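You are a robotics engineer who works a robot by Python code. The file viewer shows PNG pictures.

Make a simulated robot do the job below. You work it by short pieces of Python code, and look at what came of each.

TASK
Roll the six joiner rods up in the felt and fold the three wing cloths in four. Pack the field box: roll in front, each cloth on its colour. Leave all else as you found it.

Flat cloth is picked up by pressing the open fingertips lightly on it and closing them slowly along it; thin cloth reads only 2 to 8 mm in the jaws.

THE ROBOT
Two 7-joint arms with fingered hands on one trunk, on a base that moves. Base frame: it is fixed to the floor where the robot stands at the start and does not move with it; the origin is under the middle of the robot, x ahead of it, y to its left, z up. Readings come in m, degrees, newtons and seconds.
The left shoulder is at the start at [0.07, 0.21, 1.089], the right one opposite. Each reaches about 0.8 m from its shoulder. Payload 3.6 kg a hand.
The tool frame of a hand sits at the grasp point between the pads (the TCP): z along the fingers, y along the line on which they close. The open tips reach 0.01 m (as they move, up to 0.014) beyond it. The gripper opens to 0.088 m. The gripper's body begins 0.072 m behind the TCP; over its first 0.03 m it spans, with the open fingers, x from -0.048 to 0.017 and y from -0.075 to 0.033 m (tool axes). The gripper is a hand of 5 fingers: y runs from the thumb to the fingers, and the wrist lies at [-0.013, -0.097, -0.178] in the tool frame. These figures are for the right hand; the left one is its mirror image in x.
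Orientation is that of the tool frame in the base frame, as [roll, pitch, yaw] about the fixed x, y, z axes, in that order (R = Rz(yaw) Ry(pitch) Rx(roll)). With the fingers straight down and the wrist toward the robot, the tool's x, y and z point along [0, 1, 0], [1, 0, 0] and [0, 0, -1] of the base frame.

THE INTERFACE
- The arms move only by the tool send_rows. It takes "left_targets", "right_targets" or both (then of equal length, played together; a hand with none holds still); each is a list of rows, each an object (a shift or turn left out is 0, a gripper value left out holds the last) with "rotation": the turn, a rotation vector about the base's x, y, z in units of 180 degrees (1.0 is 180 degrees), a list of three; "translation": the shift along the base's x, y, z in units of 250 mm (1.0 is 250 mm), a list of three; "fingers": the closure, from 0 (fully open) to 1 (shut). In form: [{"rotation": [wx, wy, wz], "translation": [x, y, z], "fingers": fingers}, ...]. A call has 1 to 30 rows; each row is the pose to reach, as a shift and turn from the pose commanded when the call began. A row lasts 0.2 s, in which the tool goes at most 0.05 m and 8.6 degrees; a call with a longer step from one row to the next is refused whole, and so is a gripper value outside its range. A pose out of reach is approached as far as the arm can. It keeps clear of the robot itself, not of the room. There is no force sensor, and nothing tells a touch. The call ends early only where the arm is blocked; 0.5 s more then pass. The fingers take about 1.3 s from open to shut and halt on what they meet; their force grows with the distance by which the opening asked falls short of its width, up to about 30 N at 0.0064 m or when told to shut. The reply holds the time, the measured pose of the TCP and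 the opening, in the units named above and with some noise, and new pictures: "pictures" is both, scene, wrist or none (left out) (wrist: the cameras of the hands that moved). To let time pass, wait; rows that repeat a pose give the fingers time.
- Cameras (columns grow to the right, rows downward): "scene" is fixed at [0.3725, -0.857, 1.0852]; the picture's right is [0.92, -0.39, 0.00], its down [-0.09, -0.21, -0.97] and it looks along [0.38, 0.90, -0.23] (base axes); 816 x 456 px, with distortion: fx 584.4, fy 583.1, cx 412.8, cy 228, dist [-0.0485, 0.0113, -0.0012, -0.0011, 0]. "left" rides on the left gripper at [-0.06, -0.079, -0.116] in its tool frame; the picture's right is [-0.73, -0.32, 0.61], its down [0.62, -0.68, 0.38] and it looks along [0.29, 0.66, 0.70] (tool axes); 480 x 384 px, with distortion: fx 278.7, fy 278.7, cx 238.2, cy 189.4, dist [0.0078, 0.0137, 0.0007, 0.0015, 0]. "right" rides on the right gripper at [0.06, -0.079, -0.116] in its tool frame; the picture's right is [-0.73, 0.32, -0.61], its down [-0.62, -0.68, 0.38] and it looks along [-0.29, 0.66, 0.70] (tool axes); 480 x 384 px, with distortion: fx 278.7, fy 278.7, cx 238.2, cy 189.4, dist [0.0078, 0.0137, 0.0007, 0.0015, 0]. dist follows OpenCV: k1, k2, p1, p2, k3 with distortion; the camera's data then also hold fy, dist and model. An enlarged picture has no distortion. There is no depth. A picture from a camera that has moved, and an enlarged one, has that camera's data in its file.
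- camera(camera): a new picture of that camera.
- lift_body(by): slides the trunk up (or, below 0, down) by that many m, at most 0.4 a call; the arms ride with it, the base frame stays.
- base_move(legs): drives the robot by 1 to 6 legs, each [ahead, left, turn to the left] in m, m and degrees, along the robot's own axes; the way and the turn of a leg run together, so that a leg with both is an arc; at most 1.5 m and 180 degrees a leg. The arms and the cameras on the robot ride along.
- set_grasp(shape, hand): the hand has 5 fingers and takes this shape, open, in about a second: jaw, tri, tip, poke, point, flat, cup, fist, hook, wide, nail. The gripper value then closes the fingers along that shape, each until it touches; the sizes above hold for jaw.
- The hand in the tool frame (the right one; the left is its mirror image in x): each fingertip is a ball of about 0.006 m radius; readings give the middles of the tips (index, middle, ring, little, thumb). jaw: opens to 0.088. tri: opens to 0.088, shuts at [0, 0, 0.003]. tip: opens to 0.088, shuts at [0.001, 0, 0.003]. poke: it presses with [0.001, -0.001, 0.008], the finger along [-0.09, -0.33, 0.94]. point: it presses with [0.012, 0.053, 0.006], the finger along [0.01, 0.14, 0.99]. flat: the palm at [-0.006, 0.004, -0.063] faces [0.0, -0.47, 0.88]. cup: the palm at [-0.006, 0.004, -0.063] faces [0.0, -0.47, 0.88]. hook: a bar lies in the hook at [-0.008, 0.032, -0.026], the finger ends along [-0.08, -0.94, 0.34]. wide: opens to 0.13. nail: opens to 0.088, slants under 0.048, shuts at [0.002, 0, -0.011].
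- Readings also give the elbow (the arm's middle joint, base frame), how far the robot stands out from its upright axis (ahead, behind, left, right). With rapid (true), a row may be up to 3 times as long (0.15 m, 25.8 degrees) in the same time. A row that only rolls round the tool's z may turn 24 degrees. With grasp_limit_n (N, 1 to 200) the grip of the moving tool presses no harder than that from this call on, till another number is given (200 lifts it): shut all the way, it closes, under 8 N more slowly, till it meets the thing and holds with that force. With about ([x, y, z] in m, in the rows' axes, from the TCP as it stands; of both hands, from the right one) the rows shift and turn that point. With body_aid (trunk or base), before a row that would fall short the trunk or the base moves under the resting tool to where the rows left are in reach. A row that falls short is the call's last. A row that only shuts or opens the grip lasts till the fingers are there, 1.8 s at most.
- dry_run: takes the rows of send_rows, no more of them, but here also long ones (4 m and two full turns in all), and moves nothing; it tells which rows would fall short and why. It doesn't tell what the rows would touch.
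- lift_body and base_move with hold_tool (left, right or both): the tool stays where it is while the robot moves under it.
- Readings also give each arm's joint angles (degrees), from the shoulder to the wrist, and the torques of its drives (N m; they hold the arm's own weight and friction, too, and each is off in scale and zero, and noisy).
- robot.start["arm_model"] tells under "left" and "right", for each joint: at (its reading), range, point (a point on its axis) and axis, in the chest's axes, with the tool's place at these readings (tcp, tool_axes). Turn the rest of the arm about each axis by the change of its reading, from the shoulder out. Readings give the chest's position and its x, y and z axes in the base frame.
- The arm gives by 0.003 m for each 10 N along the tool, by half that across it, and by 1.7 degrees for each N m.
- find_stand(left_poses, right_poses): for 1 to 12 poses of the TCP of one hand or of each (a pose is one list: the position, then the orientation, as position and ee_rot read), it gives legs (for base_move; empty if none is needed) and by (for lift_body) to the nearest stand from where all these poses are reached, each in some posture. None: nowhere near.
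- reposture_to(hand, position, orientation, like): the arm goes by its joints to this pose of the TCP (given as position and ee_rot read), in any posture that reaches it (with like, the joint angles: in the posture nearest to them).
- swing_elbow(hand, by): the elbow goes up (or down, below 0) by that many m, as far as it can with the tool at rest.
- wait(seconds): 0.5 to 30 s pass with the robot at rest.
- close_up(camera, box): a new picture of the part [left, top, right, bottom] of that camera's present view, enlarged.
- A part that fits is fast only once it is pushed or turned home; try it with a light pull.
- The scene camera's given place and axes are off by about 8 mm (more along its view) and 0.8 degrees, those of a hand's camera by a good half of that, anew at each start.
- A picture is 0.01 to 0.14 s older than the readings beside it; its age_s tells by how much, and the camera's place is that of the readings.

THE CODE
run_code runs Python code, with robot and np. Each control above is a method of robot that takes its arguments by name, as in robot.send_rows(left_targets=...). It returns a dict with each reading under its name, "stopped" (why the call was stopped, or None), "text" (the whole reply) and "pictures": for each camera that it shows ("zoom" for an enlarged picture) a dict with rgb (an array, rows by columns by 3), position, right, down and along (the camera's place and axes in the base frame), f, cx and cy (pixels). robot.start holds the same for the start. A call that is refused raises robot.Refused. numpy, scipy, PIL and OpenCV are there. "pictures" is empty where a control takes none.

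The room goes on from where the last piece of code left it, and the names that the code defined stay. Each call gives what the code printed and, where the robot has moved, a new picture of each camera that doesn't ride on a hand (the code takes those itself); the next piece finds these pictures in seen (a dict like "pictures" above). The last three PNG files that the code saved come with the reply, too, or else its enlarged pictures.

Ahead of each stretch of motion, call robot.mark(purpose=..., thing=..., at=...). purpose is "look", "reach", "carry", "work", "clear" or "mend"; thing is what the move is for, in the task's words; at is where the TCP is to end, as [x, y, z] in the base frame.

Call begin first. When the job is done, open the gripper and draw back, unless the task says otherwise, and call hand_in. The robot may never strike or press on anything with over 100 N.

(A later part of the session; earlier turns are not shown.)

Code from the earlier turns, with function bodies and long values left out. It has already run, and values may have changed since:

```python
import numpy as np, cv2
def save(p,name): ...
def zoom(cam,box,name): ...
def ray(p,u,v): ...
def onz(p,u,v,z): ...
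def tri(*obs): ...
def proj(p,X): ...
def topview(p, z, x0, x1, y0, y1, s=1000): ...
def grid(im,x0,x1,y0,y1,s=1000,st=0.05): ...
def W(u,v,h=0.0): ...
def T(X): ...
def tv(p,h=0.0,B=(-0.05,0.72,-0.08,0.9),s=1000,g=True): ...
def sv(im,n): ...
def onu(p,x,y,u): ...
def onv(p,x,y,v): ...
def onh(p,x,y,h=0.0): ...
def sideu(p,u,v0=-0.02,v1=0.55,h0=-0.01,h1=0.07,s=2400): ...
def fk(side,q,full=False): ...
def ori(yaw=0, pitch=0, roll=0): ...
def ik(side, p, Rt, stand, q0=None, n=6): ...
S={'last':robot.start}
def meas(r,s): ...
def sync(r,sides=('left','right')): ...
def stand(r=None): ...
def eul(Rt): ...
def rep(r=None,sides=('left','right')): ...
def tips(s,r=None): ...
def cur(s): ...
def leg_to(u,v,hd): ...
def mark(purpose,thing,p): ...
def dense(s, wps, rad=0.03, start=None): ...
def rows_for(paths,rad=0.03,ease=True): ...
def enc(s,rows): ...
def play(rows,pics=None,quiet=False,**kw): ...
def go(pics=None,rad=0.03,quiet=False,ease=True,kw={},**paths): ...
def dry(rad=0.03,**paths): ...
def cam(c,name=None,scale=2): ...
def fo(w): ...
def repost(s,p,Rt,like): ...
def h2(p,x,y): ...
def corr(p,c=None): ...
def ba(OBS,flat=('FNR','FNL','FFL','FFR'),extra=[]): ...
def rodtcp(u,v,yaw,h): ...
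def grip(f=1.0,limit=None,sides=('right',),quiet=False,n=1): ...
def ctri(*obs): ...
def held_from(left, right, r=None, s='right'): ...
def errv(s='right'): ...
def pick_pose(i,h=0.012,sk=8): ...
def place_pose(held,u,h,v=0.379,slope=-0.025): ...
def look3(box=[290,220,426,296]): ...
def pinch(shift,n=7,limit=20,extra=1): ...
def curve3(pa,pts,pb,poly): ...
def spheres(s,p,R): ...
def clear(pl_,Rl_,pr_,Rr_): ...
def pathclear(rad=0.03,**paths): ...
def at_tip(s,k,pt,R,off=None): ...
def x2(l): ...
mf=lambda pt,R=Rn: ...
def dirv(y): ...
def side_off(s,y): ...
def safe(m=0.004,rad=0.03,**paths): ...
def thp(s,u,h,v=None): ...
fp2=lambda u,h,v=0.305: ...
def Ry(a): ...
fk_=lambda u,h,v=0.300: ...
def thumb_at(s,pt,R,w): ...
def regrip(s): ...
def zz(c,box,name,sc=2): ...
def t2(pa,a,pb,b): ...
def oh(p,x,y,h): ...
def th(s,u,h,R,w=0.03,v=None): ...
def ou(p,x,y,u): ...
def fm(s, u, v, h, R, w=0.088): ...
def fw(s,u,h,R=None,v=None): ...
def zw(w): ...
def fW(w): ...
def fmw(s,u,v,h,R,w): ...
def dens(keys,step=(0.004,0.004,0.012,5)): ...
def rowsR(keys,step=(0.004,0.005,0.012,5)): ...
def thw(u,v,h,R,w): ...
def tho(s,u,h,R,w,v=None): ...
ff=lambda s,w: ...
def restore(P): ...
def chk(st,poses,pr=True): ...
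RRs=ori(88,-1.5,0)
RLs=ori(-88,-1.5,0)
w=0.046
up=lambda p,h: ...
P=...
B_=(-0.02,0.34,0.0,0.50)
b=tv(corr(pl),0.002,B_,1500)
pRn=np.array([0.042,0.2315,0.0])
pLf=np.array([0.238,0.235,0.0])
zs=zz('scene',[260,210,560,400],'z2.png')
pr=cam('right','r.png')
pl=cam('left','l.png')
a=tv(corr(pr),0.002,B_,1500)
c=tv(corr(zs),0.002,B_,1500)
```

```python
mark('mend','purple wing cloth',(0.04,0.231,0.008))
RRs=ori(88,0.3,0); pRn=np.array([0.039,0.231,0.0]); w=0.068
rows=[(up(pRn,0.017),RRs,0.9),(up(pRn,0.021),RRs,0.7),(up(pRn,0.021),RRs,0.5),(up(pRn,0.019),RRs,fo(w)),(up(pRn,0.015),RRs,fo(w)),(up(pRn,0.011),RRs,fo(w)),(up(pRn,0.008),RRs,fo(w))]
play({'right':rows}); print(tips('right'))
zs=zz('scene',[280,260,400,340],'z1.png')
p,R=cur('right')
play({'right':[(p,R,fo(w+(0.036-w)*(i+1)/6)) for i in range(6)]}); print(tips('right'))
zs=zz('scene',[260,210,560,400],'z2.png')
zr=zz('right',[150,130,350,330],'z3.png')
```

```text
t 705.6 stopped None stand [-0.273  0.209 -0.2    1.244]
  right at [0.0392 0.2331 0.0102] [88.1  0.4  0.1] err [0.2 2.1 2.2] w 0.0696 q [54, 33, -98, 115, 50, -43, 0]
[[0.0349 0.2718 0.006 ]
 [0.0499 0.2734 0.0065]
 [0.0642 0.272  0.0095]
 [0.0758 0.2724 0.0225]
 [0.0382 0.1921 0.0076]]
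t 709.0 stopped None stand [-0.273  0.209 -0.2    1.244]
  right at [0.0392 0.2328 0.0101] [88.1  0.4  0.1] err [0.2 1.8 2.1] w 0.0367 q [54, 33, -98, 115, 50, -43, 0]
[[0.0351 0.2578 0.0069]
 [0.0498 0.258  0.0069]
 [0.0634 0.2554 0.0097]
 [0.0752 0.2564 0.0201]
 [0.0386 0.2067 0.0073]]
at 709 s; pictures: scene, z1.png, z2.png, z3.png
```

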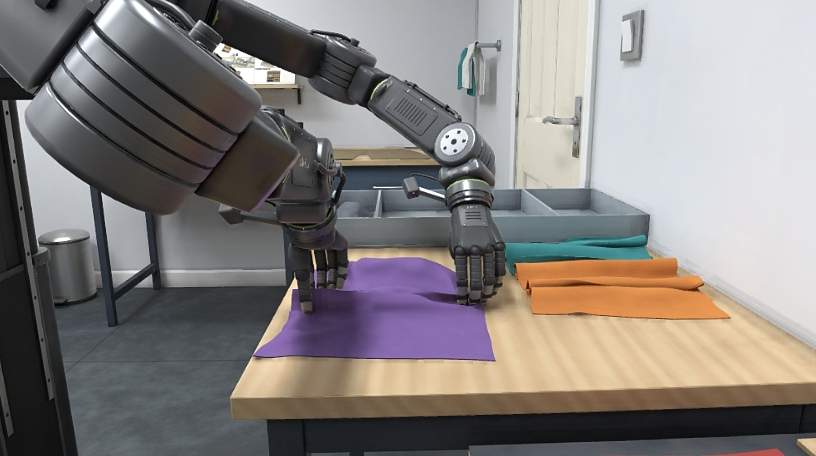

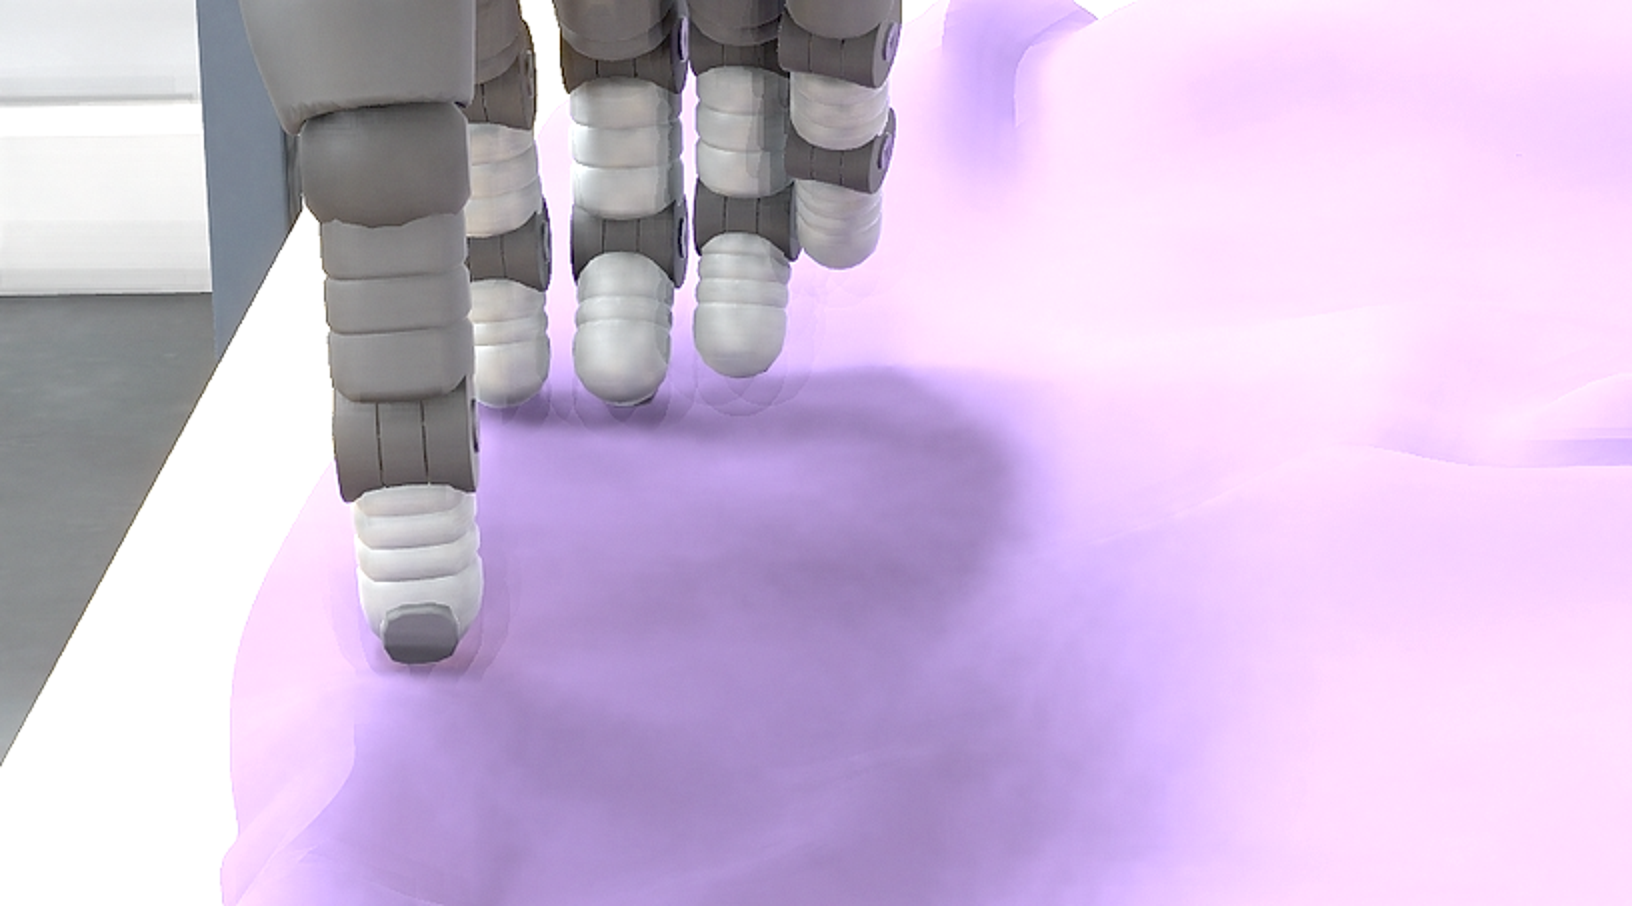

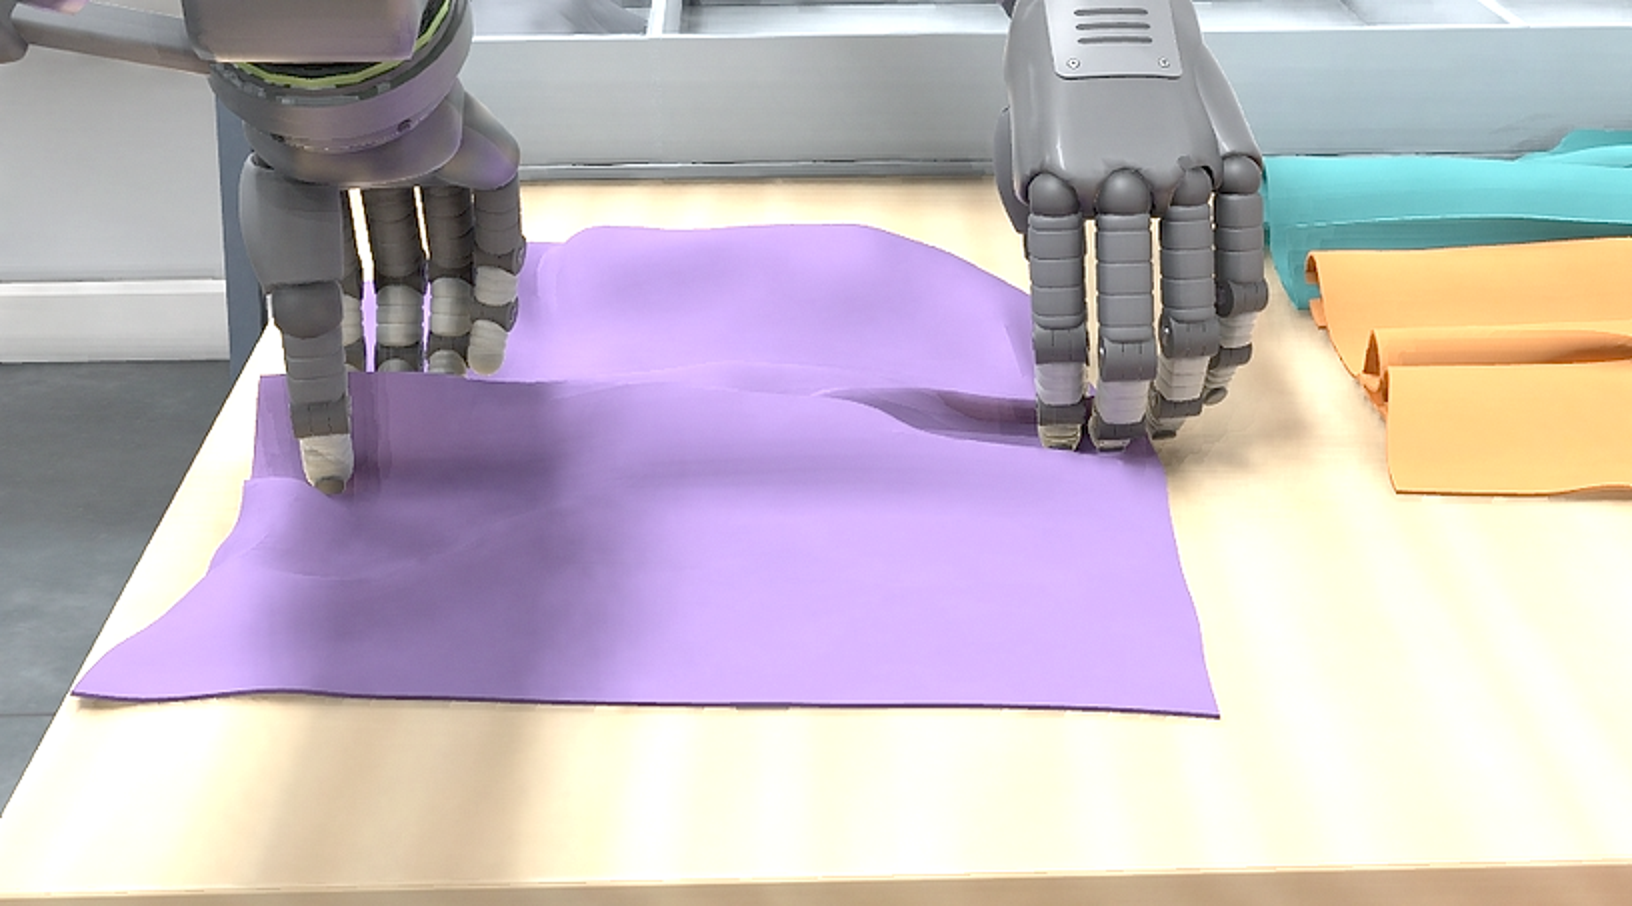

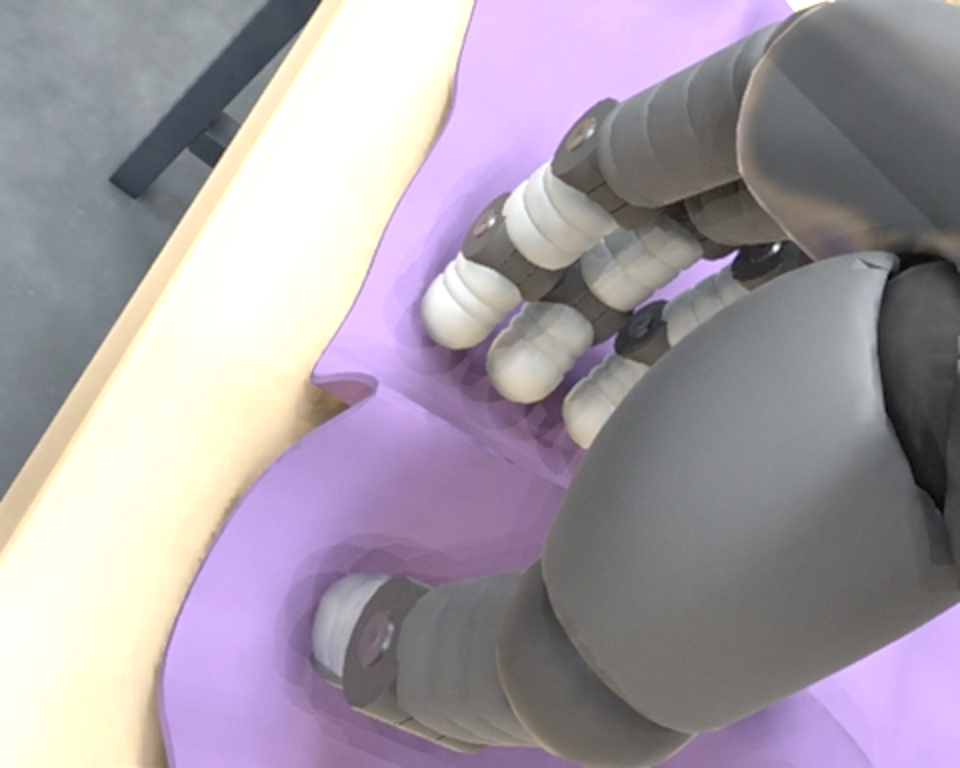

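```python
print(oh(zs,73,692,0.005))
pinch({'right':(0,0,0.0005)},n=6,limit=16)
print(S['last']['left_fingertips'],S['last']['right_fingertips'],S['last']['left_width'])
zs=zz('scene',[240,210,540,400],'z2.png')
zr=zz('right',[150,130,350,330],'z3.png'); pr=cam('right','r.png')
```

```text
[0.0026 0.0791 0.005 ]
t 711.3 stopped None stand [-0.273  0.209 -0.2    1.244]
  right at [0.0392 0.2335 0.0105] [88.1  0.4  0.2] err [0.2 2.5 2. ] w 0.0094 q [54, 33, -98, 115, 50, -43, 0]
[[-0.0051, 0.0083, 0.0026], [0.0089, 0.007, 0.0021], [0.0226, 0.0048, 0.0001], [0.0355, 0.0074, -0.0097], [-0.0001, -0.0033, -0.0003]] [[0.0051, 0.0121, 0.0024], [-0.0091, 0.0099, 0.0026], [-0.0226, 0.0069, 0.0016], [-0.0364, 0.0078, -0.0103], [0.002, -0.001, -0.0011]] 0.0075
at 711 s; pictures: scene, z2.png, z3.png, r.png
```

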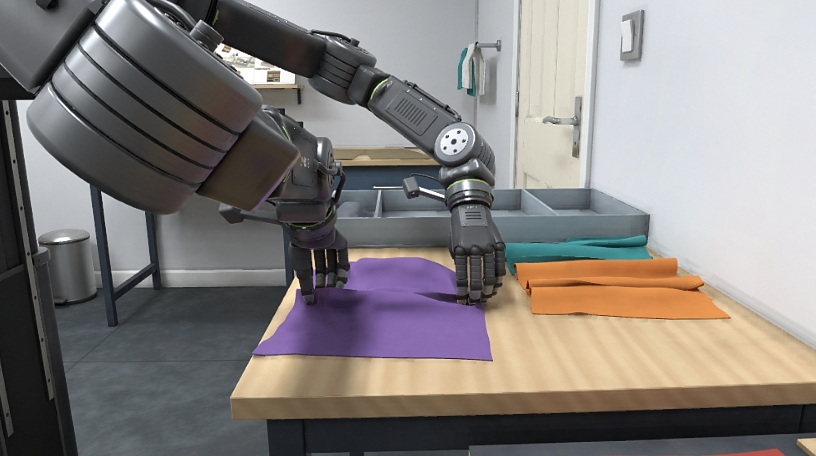

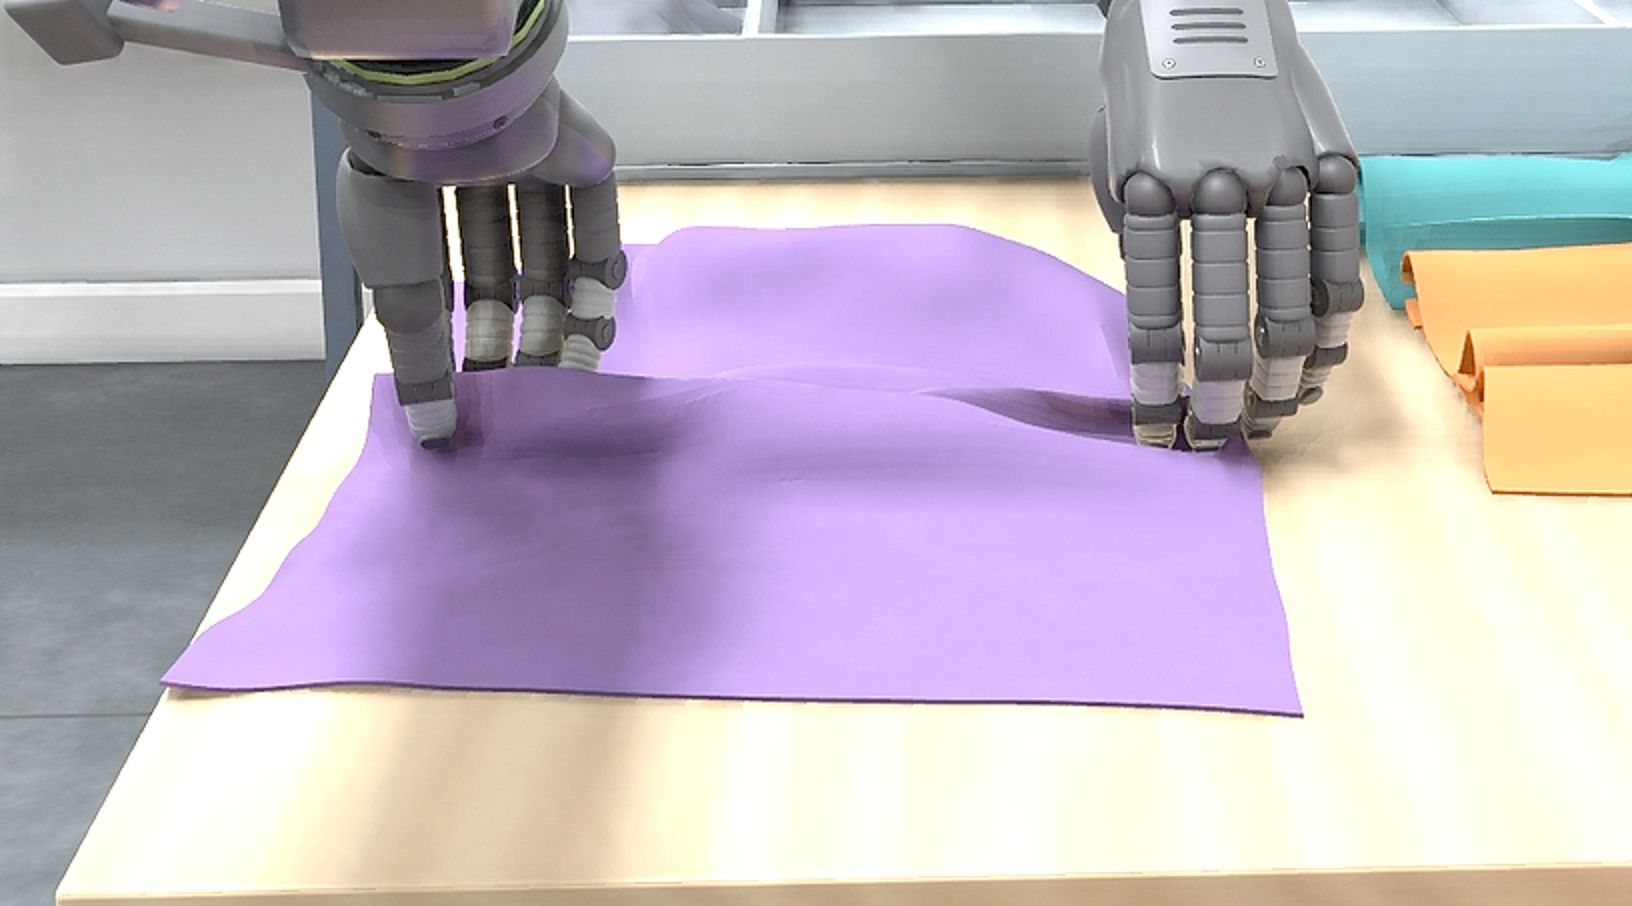

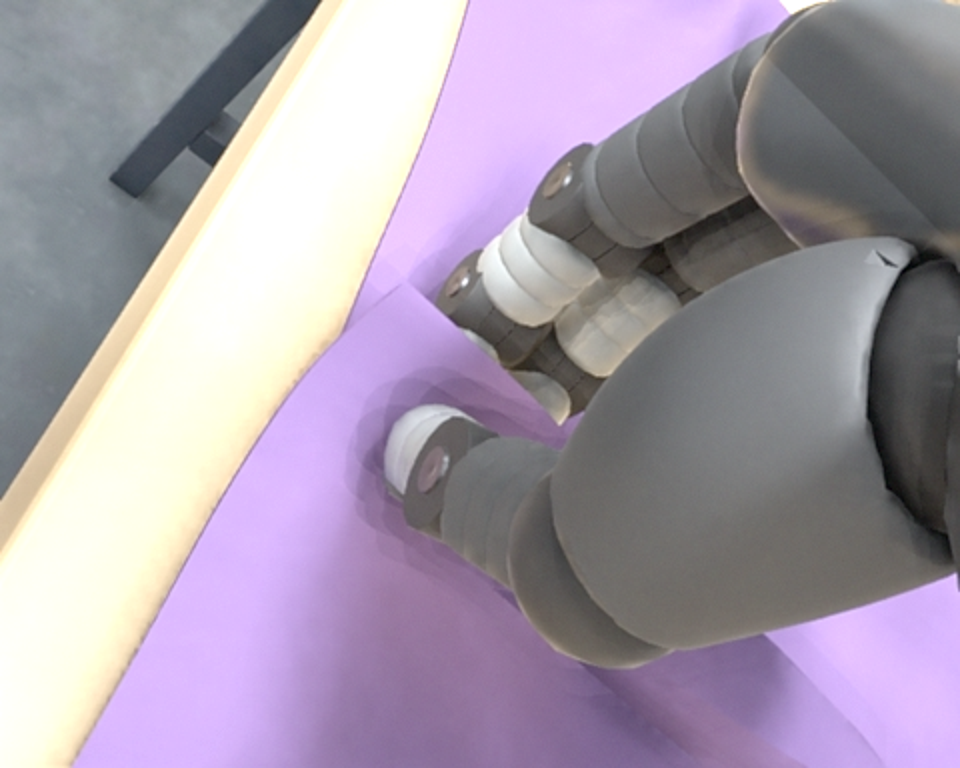

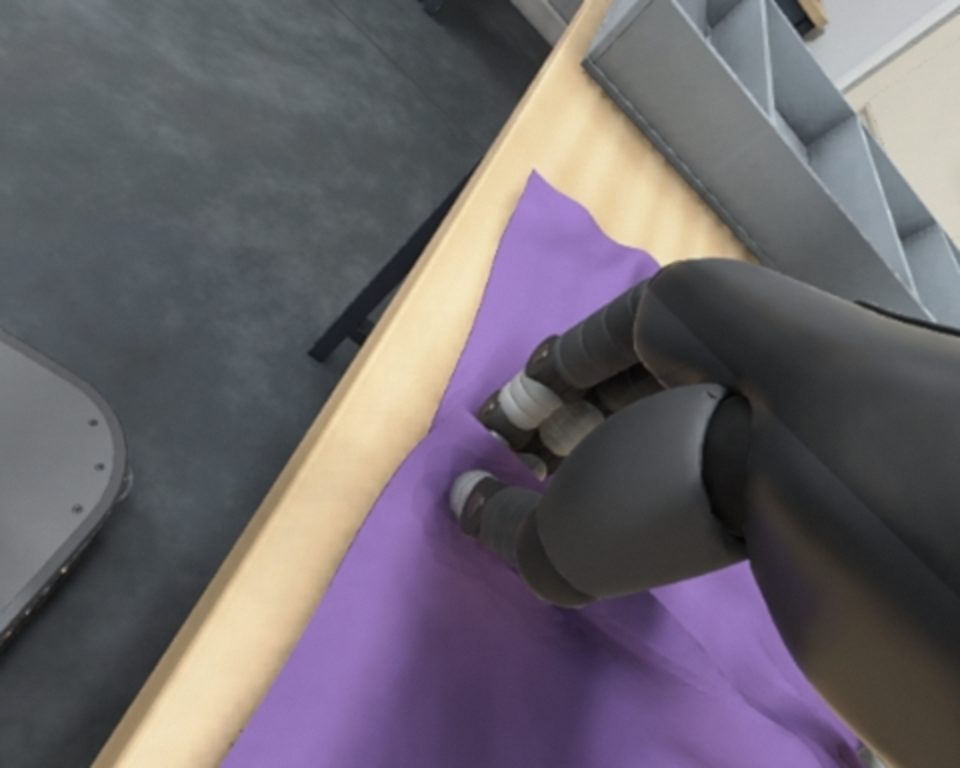

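```python
mark('work','purple wing cloth',(0.08,0.38,0.012))
print(oh(pr,533,169,0.001),oh(zs,161,683,0.005),oh(zs,1302,716,0.001))
P=dict(right=[((0.041,0.230,0.03),None,None,0.012),((0.065,0.19,0.14),None,None,0.03),((0.078,0.15,0.205),None,None,0.03)],
       left=[((0.240,0.233,0.028),None,None,0.012),((0.265,0.192,0.137),None,None,0.03),((0.278,0.152,0.20),None,None,0.03)])
safe(**P); r=dry(**P)
go(**P)
print(S['last']['left_fingertips'],S['last']['right_fingertips'])
pr=cam('right','r.png');pl=cam('left','l.png'); ps=cam('scene','s.png')
```

```text
[0.0128 0.3918 0.001 ] [-0.0002  0.0837  0.005 ] [0.2463 0.0683 0.001 ]
clear 0.093
10 rows: every row is in reach
left fingertips at the last pose, as now bent (base frame): [[0.71, -0.328, 1.019], [0.724, -0.332, 1.019], [0.738, -0.334, 1.021], [0.75, -0.34, 1.031], [0.718, -0.318, 1.021]]
right fingertips at the last pose, as now bent (base frame): [[0.533, -0.236, 1.024], [0.545, -0.243, 1.024], [0.556, -0.252, 1.026], [0.569, -0.256, 1.037], [0.53, -0.249, 1.028]]
t 714.7 stopped None stand [-0.273  0.209 -0.2    1.243]
  right at [0.0795 0.1515 0.2053] [88.1  0.2  0.1] err [1.5 1.5 0.3] w 0.0054 q [78, 52, -85, 132, 87, -55, -10]
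  left at [0.2786 0.1513 0.1997] [-87.8  -1.4   0.1] err [ 0.6 -0.7 -0.3] w 0.0071 q [87, 17, -95, 73, 114, -52, -42]
[[-0.005, 0.0096, 0.003], [0.0093, 0.0071, 0.0019], [0.0226, 0.0048, 0.0001], [0.0354, 0.0061, -0.0096], [-0.0016, -0.0024, -0.0001]] [[0.0057, 0.0116, 0.0039], [-0.0095, 0.0089, 0.0034], [-0.0234, 0.0033, 0.0005], [-0.0356, 0.0047, -0.0096], [0.0026, -0.0013, 0.0002]]
at 715 s; pictures: scene, r.png, l.png, s.png
```

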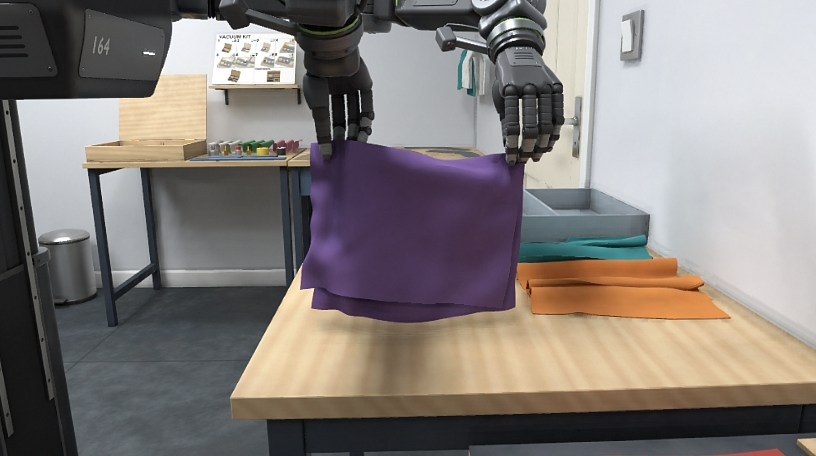

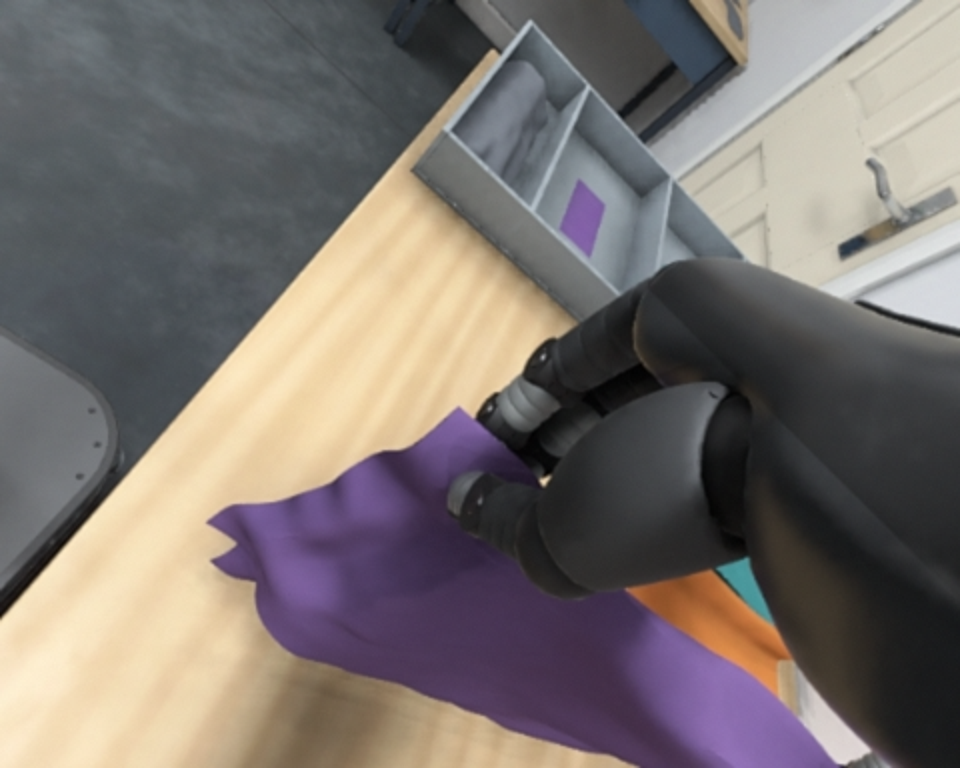

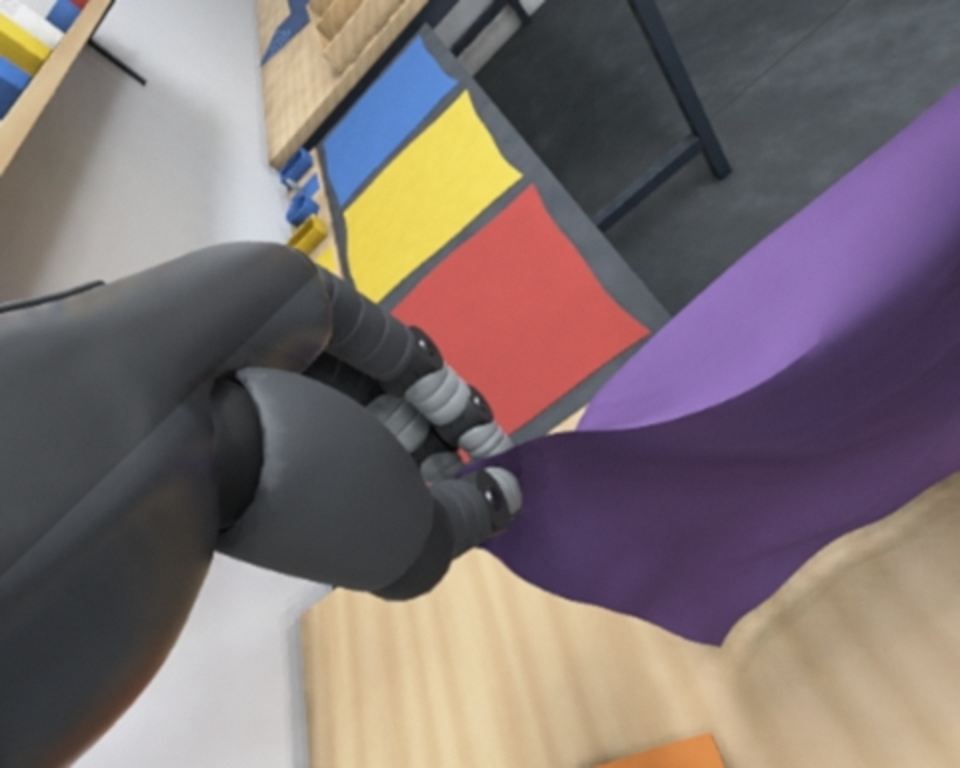

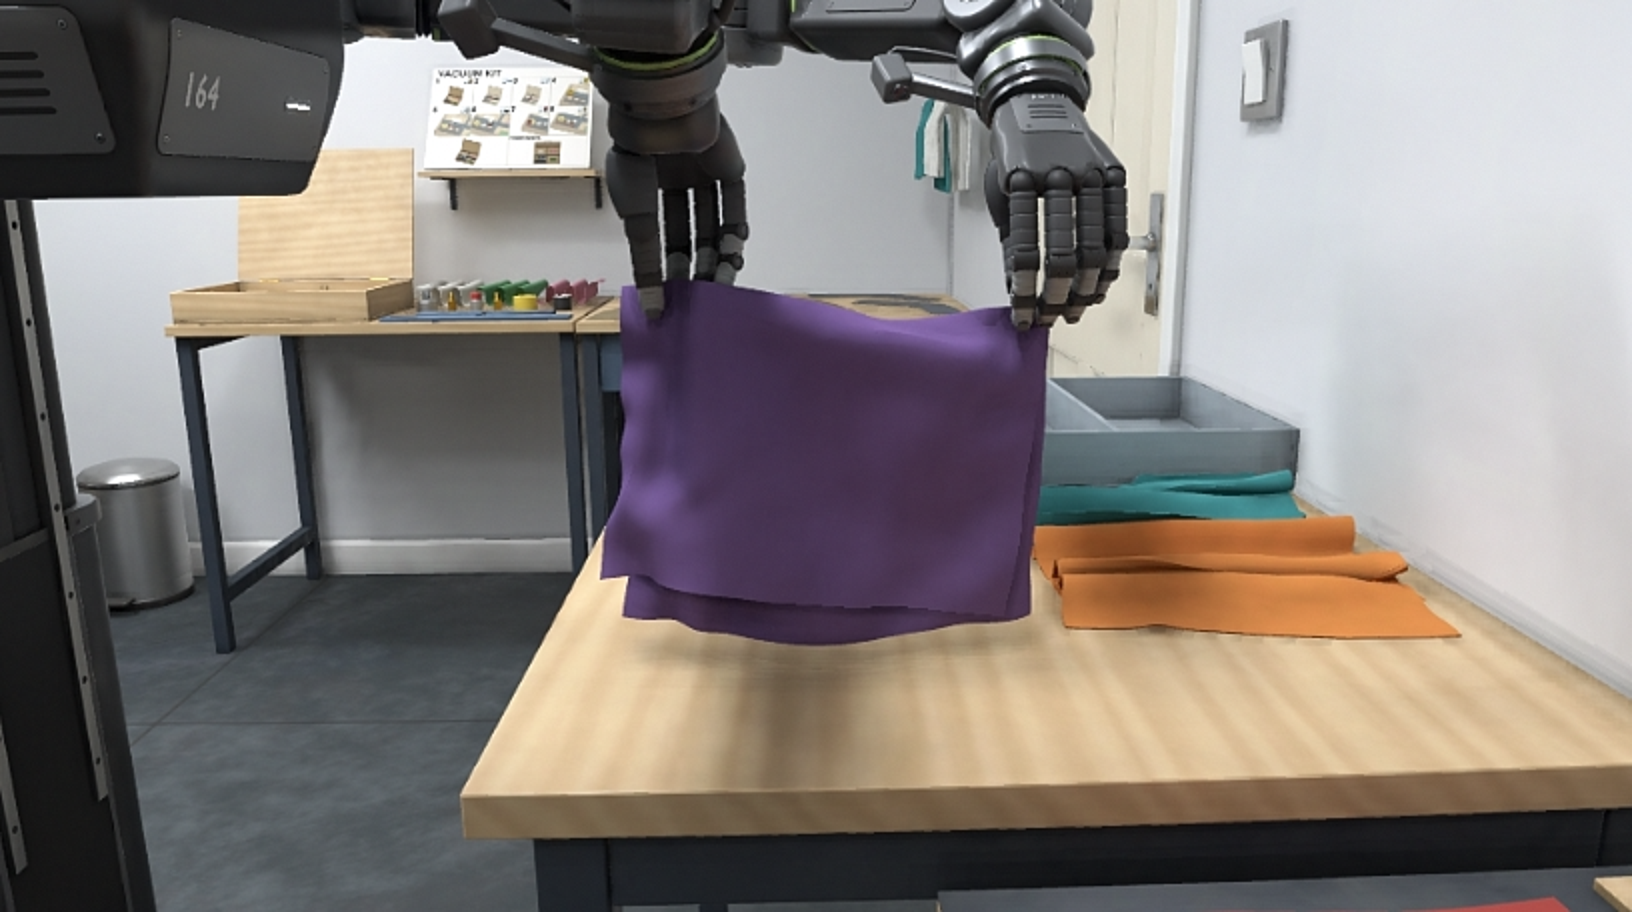

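```python
KR=[(0.074,0.195,0.178),(0.072,0.28,0.11),(0.072,0.36,0.042),(0.072,0.385,0.02),(0.072,0.388,0.014)]
KL=[(0.281,0.195,0.178),(0.279,0.28,0.11),(0.279,0.36,0.042),(0.279,0.385,0.02),(0.279,0.388,0.014)]
pit=[0,5,12,15,15]; sp=[0.025,0.028,0.028,0.018,0.01]
P=dict(right=[(k,ori(88,a,0),None,s) for k,a,s in zip(KR,pit,sp)],left=[(k,ori(-88,-a,0),None,s) for k,a,s in zip(KL,pit,sp)])
safe(**P); r=dry(0.02,**P)
assert 'every row' in r['text']
go(rad=0.02,**P)
pr=cam('right','r.png');pl=cam('left','l.png'); zs=zz('scene',[290,200,530,340],'z2.png')
```

```text
clear 0.095
14 rows: every row is in reach
left fingertips at the last pose, as now bent (base frame): [[0.799, -0.111, 0.835], [0.813, -0.112, 0.835], [0.827, -0.115, 0.836], [0.84, -0.118, 0.846], [0.806, -0.1, 0.835]]
right fingertips at the last pose, as now bent (base frame): [[0.615, -0.014, 0.829], [0.627, -0.022, 0.831], [0.637, -0.032, 0.835], [0.651, -0.033, 0.845], [0.613, -0.026, 0.837]]
t 719.7 stopped None stand [-0.273  0.209 -0.2    1.243]
  right at [0.0708 0.3882 0.0155] [87.9 14.8 -0.1] err [-1.2  0.2  1.5] w 0.0053 q [58, -5, -95, 81, 58, -62, 2]
  left at [0.2771 0.3898 0.014 ] [-88.3 -15.    0.4] err [-1.9  1.8  0. ] w 0.0071 q [57, 36, -79, 52, 132, -62, -98]
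at 720 s; pictures: scene, r.png, l.png, z2.png
```

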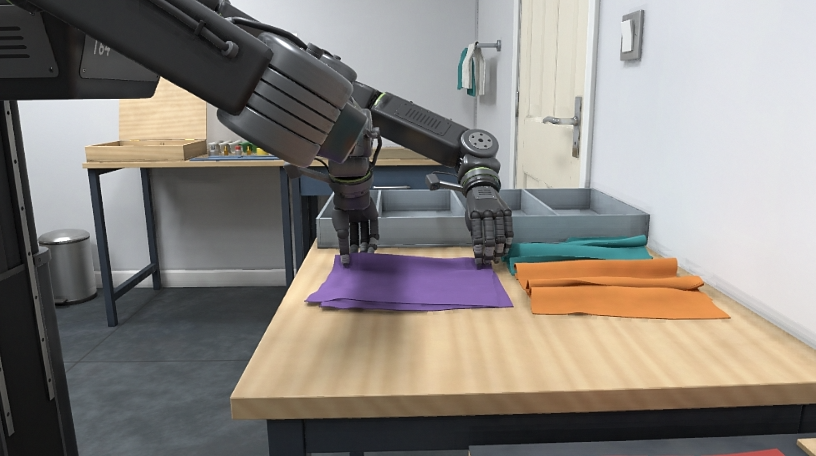

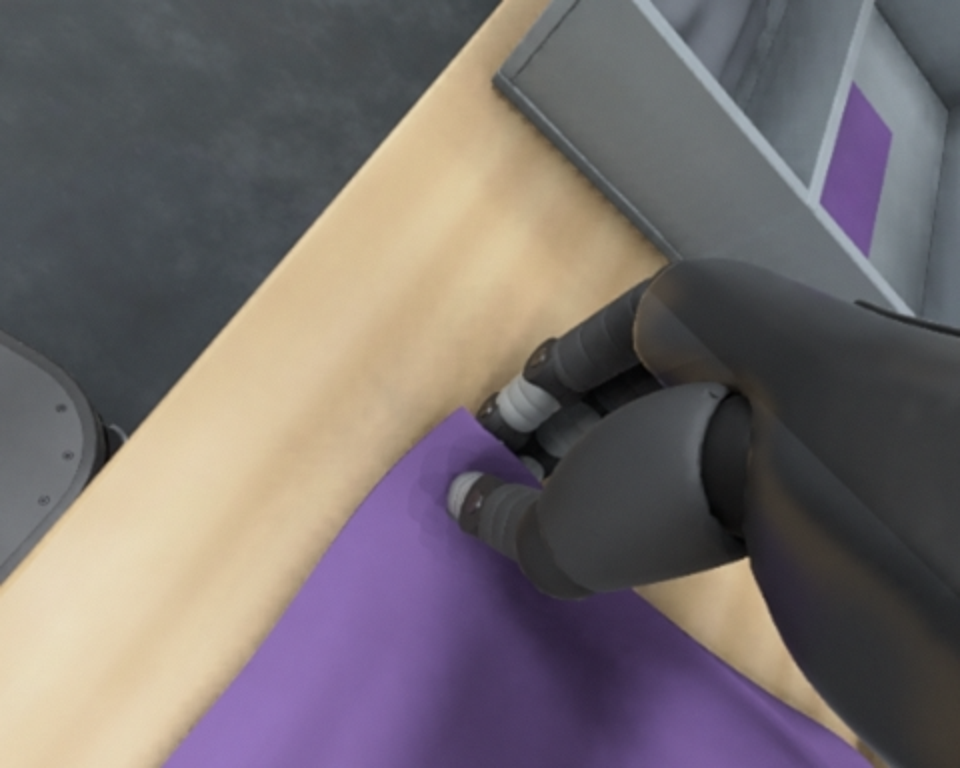

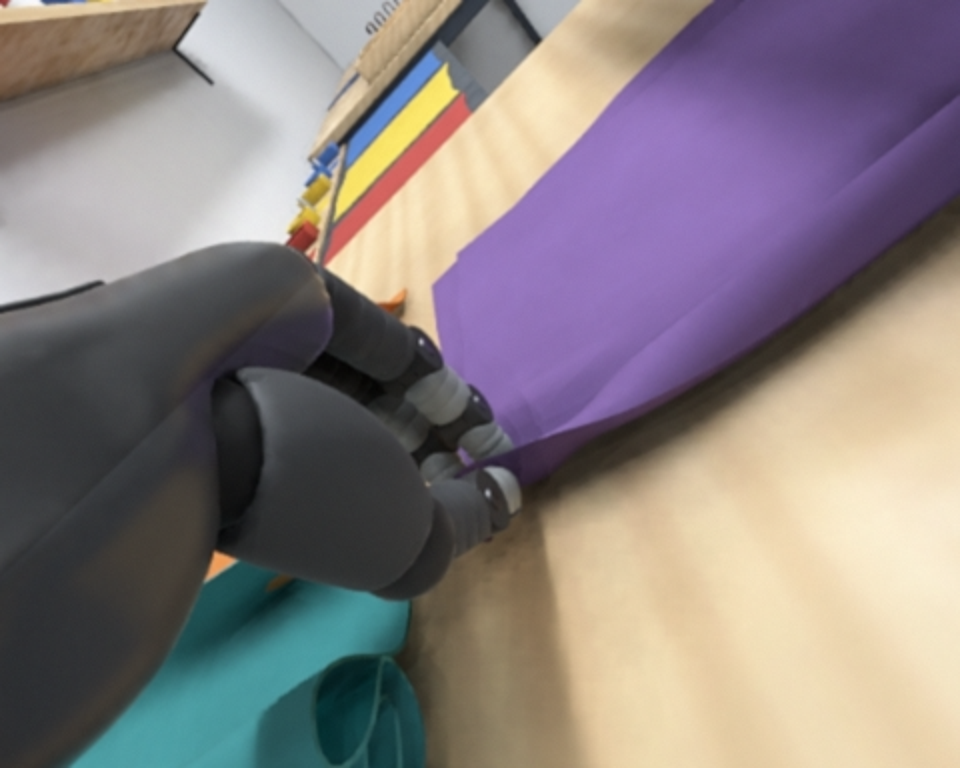

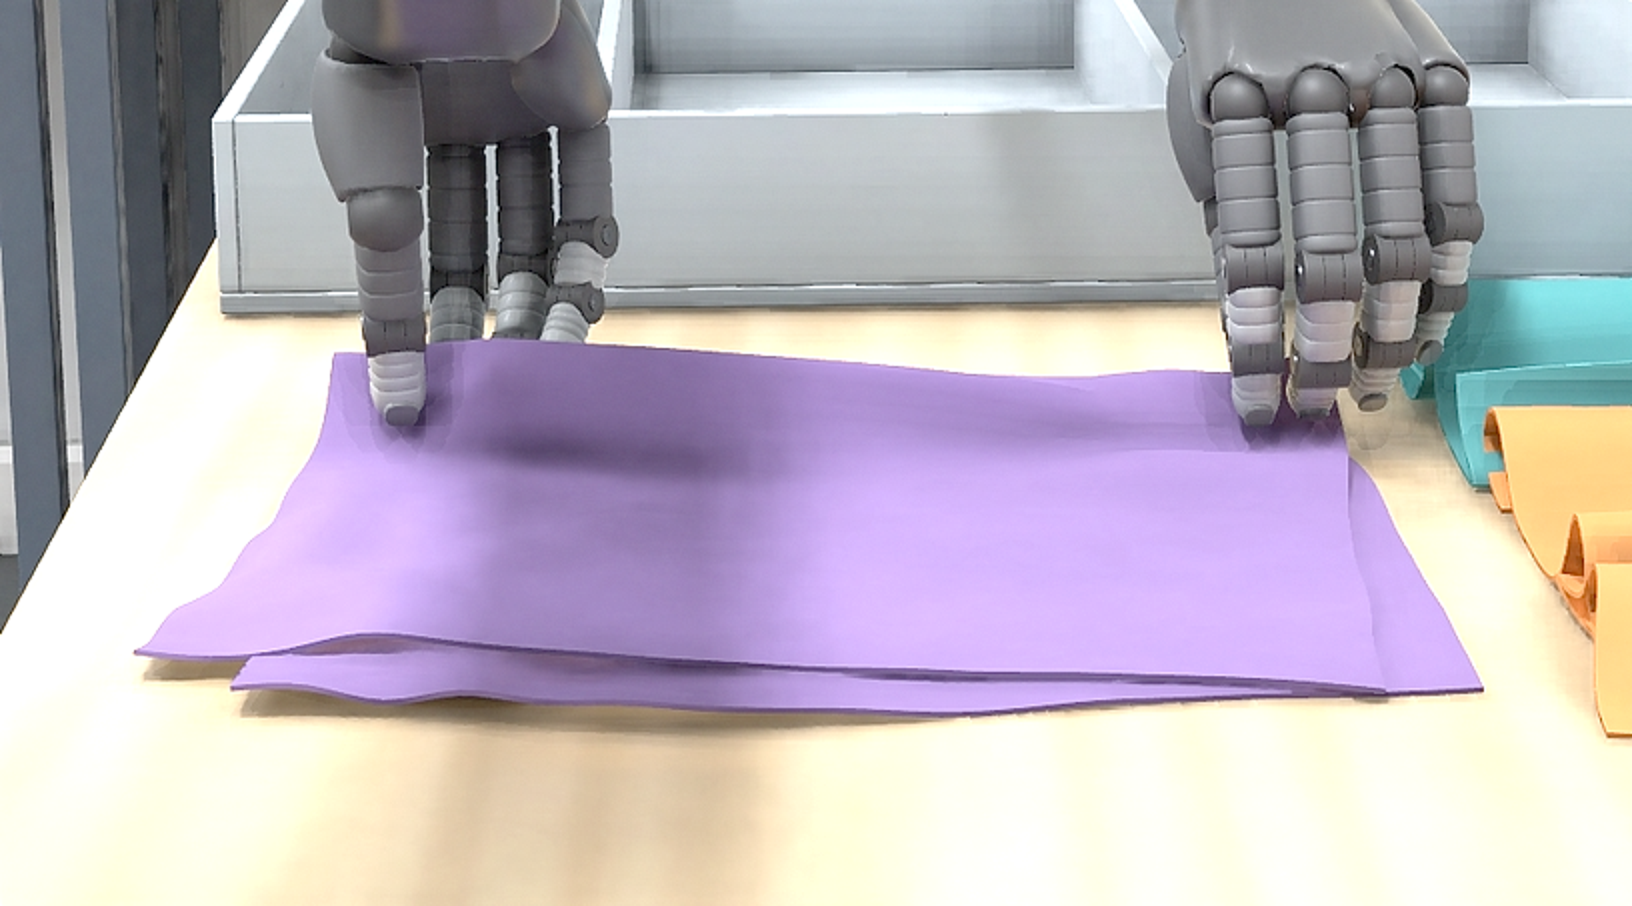

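```python
mark('clear','purple wing cloth',(0.13,0.30,0.08))
pL,RL=cur('left'); pR,RR=cur('right')
P=dict(right=[(pR+(0,0.008,0.006),None,fo(0.03),0.004),(pR+(0,0.008,0.04),ori(86,8,0),fo(0.05),0.02),((0.13,0.25,0.09),ori(50,0,0),fo(0.068))],
       left=[(pL+(0,0.008,0.006),None,fo(0.03),0.004),(pL+(0,0.008,0.04),ori(-86,-8,0),fo(0.05),0.02),((0.21,0.40,0.09),ori(-45,0,0),fo(0.068))])
safe(rad=0.015,**P); go(rad=0.015,**P)
pr=cam('right','r.png');pl=cam('left','l.png'); zs=zz('scene',[290,200,530,340],'z2.png')
B_=(0.0,0.36,0.12,0.48)
a=tv(corr(pr),0.004,B_,1500); b=tv(corr(pl),0.004,B_,1500); c=tv(corr(zs),0.004,B_,1500)
sv(np.hstack([b,a,c]),'tv.png')
```

```text
clear 0.078
t 722.6 stopped None stand [-0.273  0.209 -0.2    1.244]
  right at [0.129  0.2511 0.0905] [49.8 -0.1 -0.1] err [-1.   1.1  0.5] w 0.0688 q [51, 28, -79, 117, 34, -67, 37]
  left at [0.2101 0.3995 0.0894] [-44.7  -0.1  -0.1] err [ 0.1 -0.5 -0.6] w 0.0685 q [81, 61, -108, 111, 66, -31, 15]
at 723 s; pictures: scene, l.png, z2.png, tv.png
```

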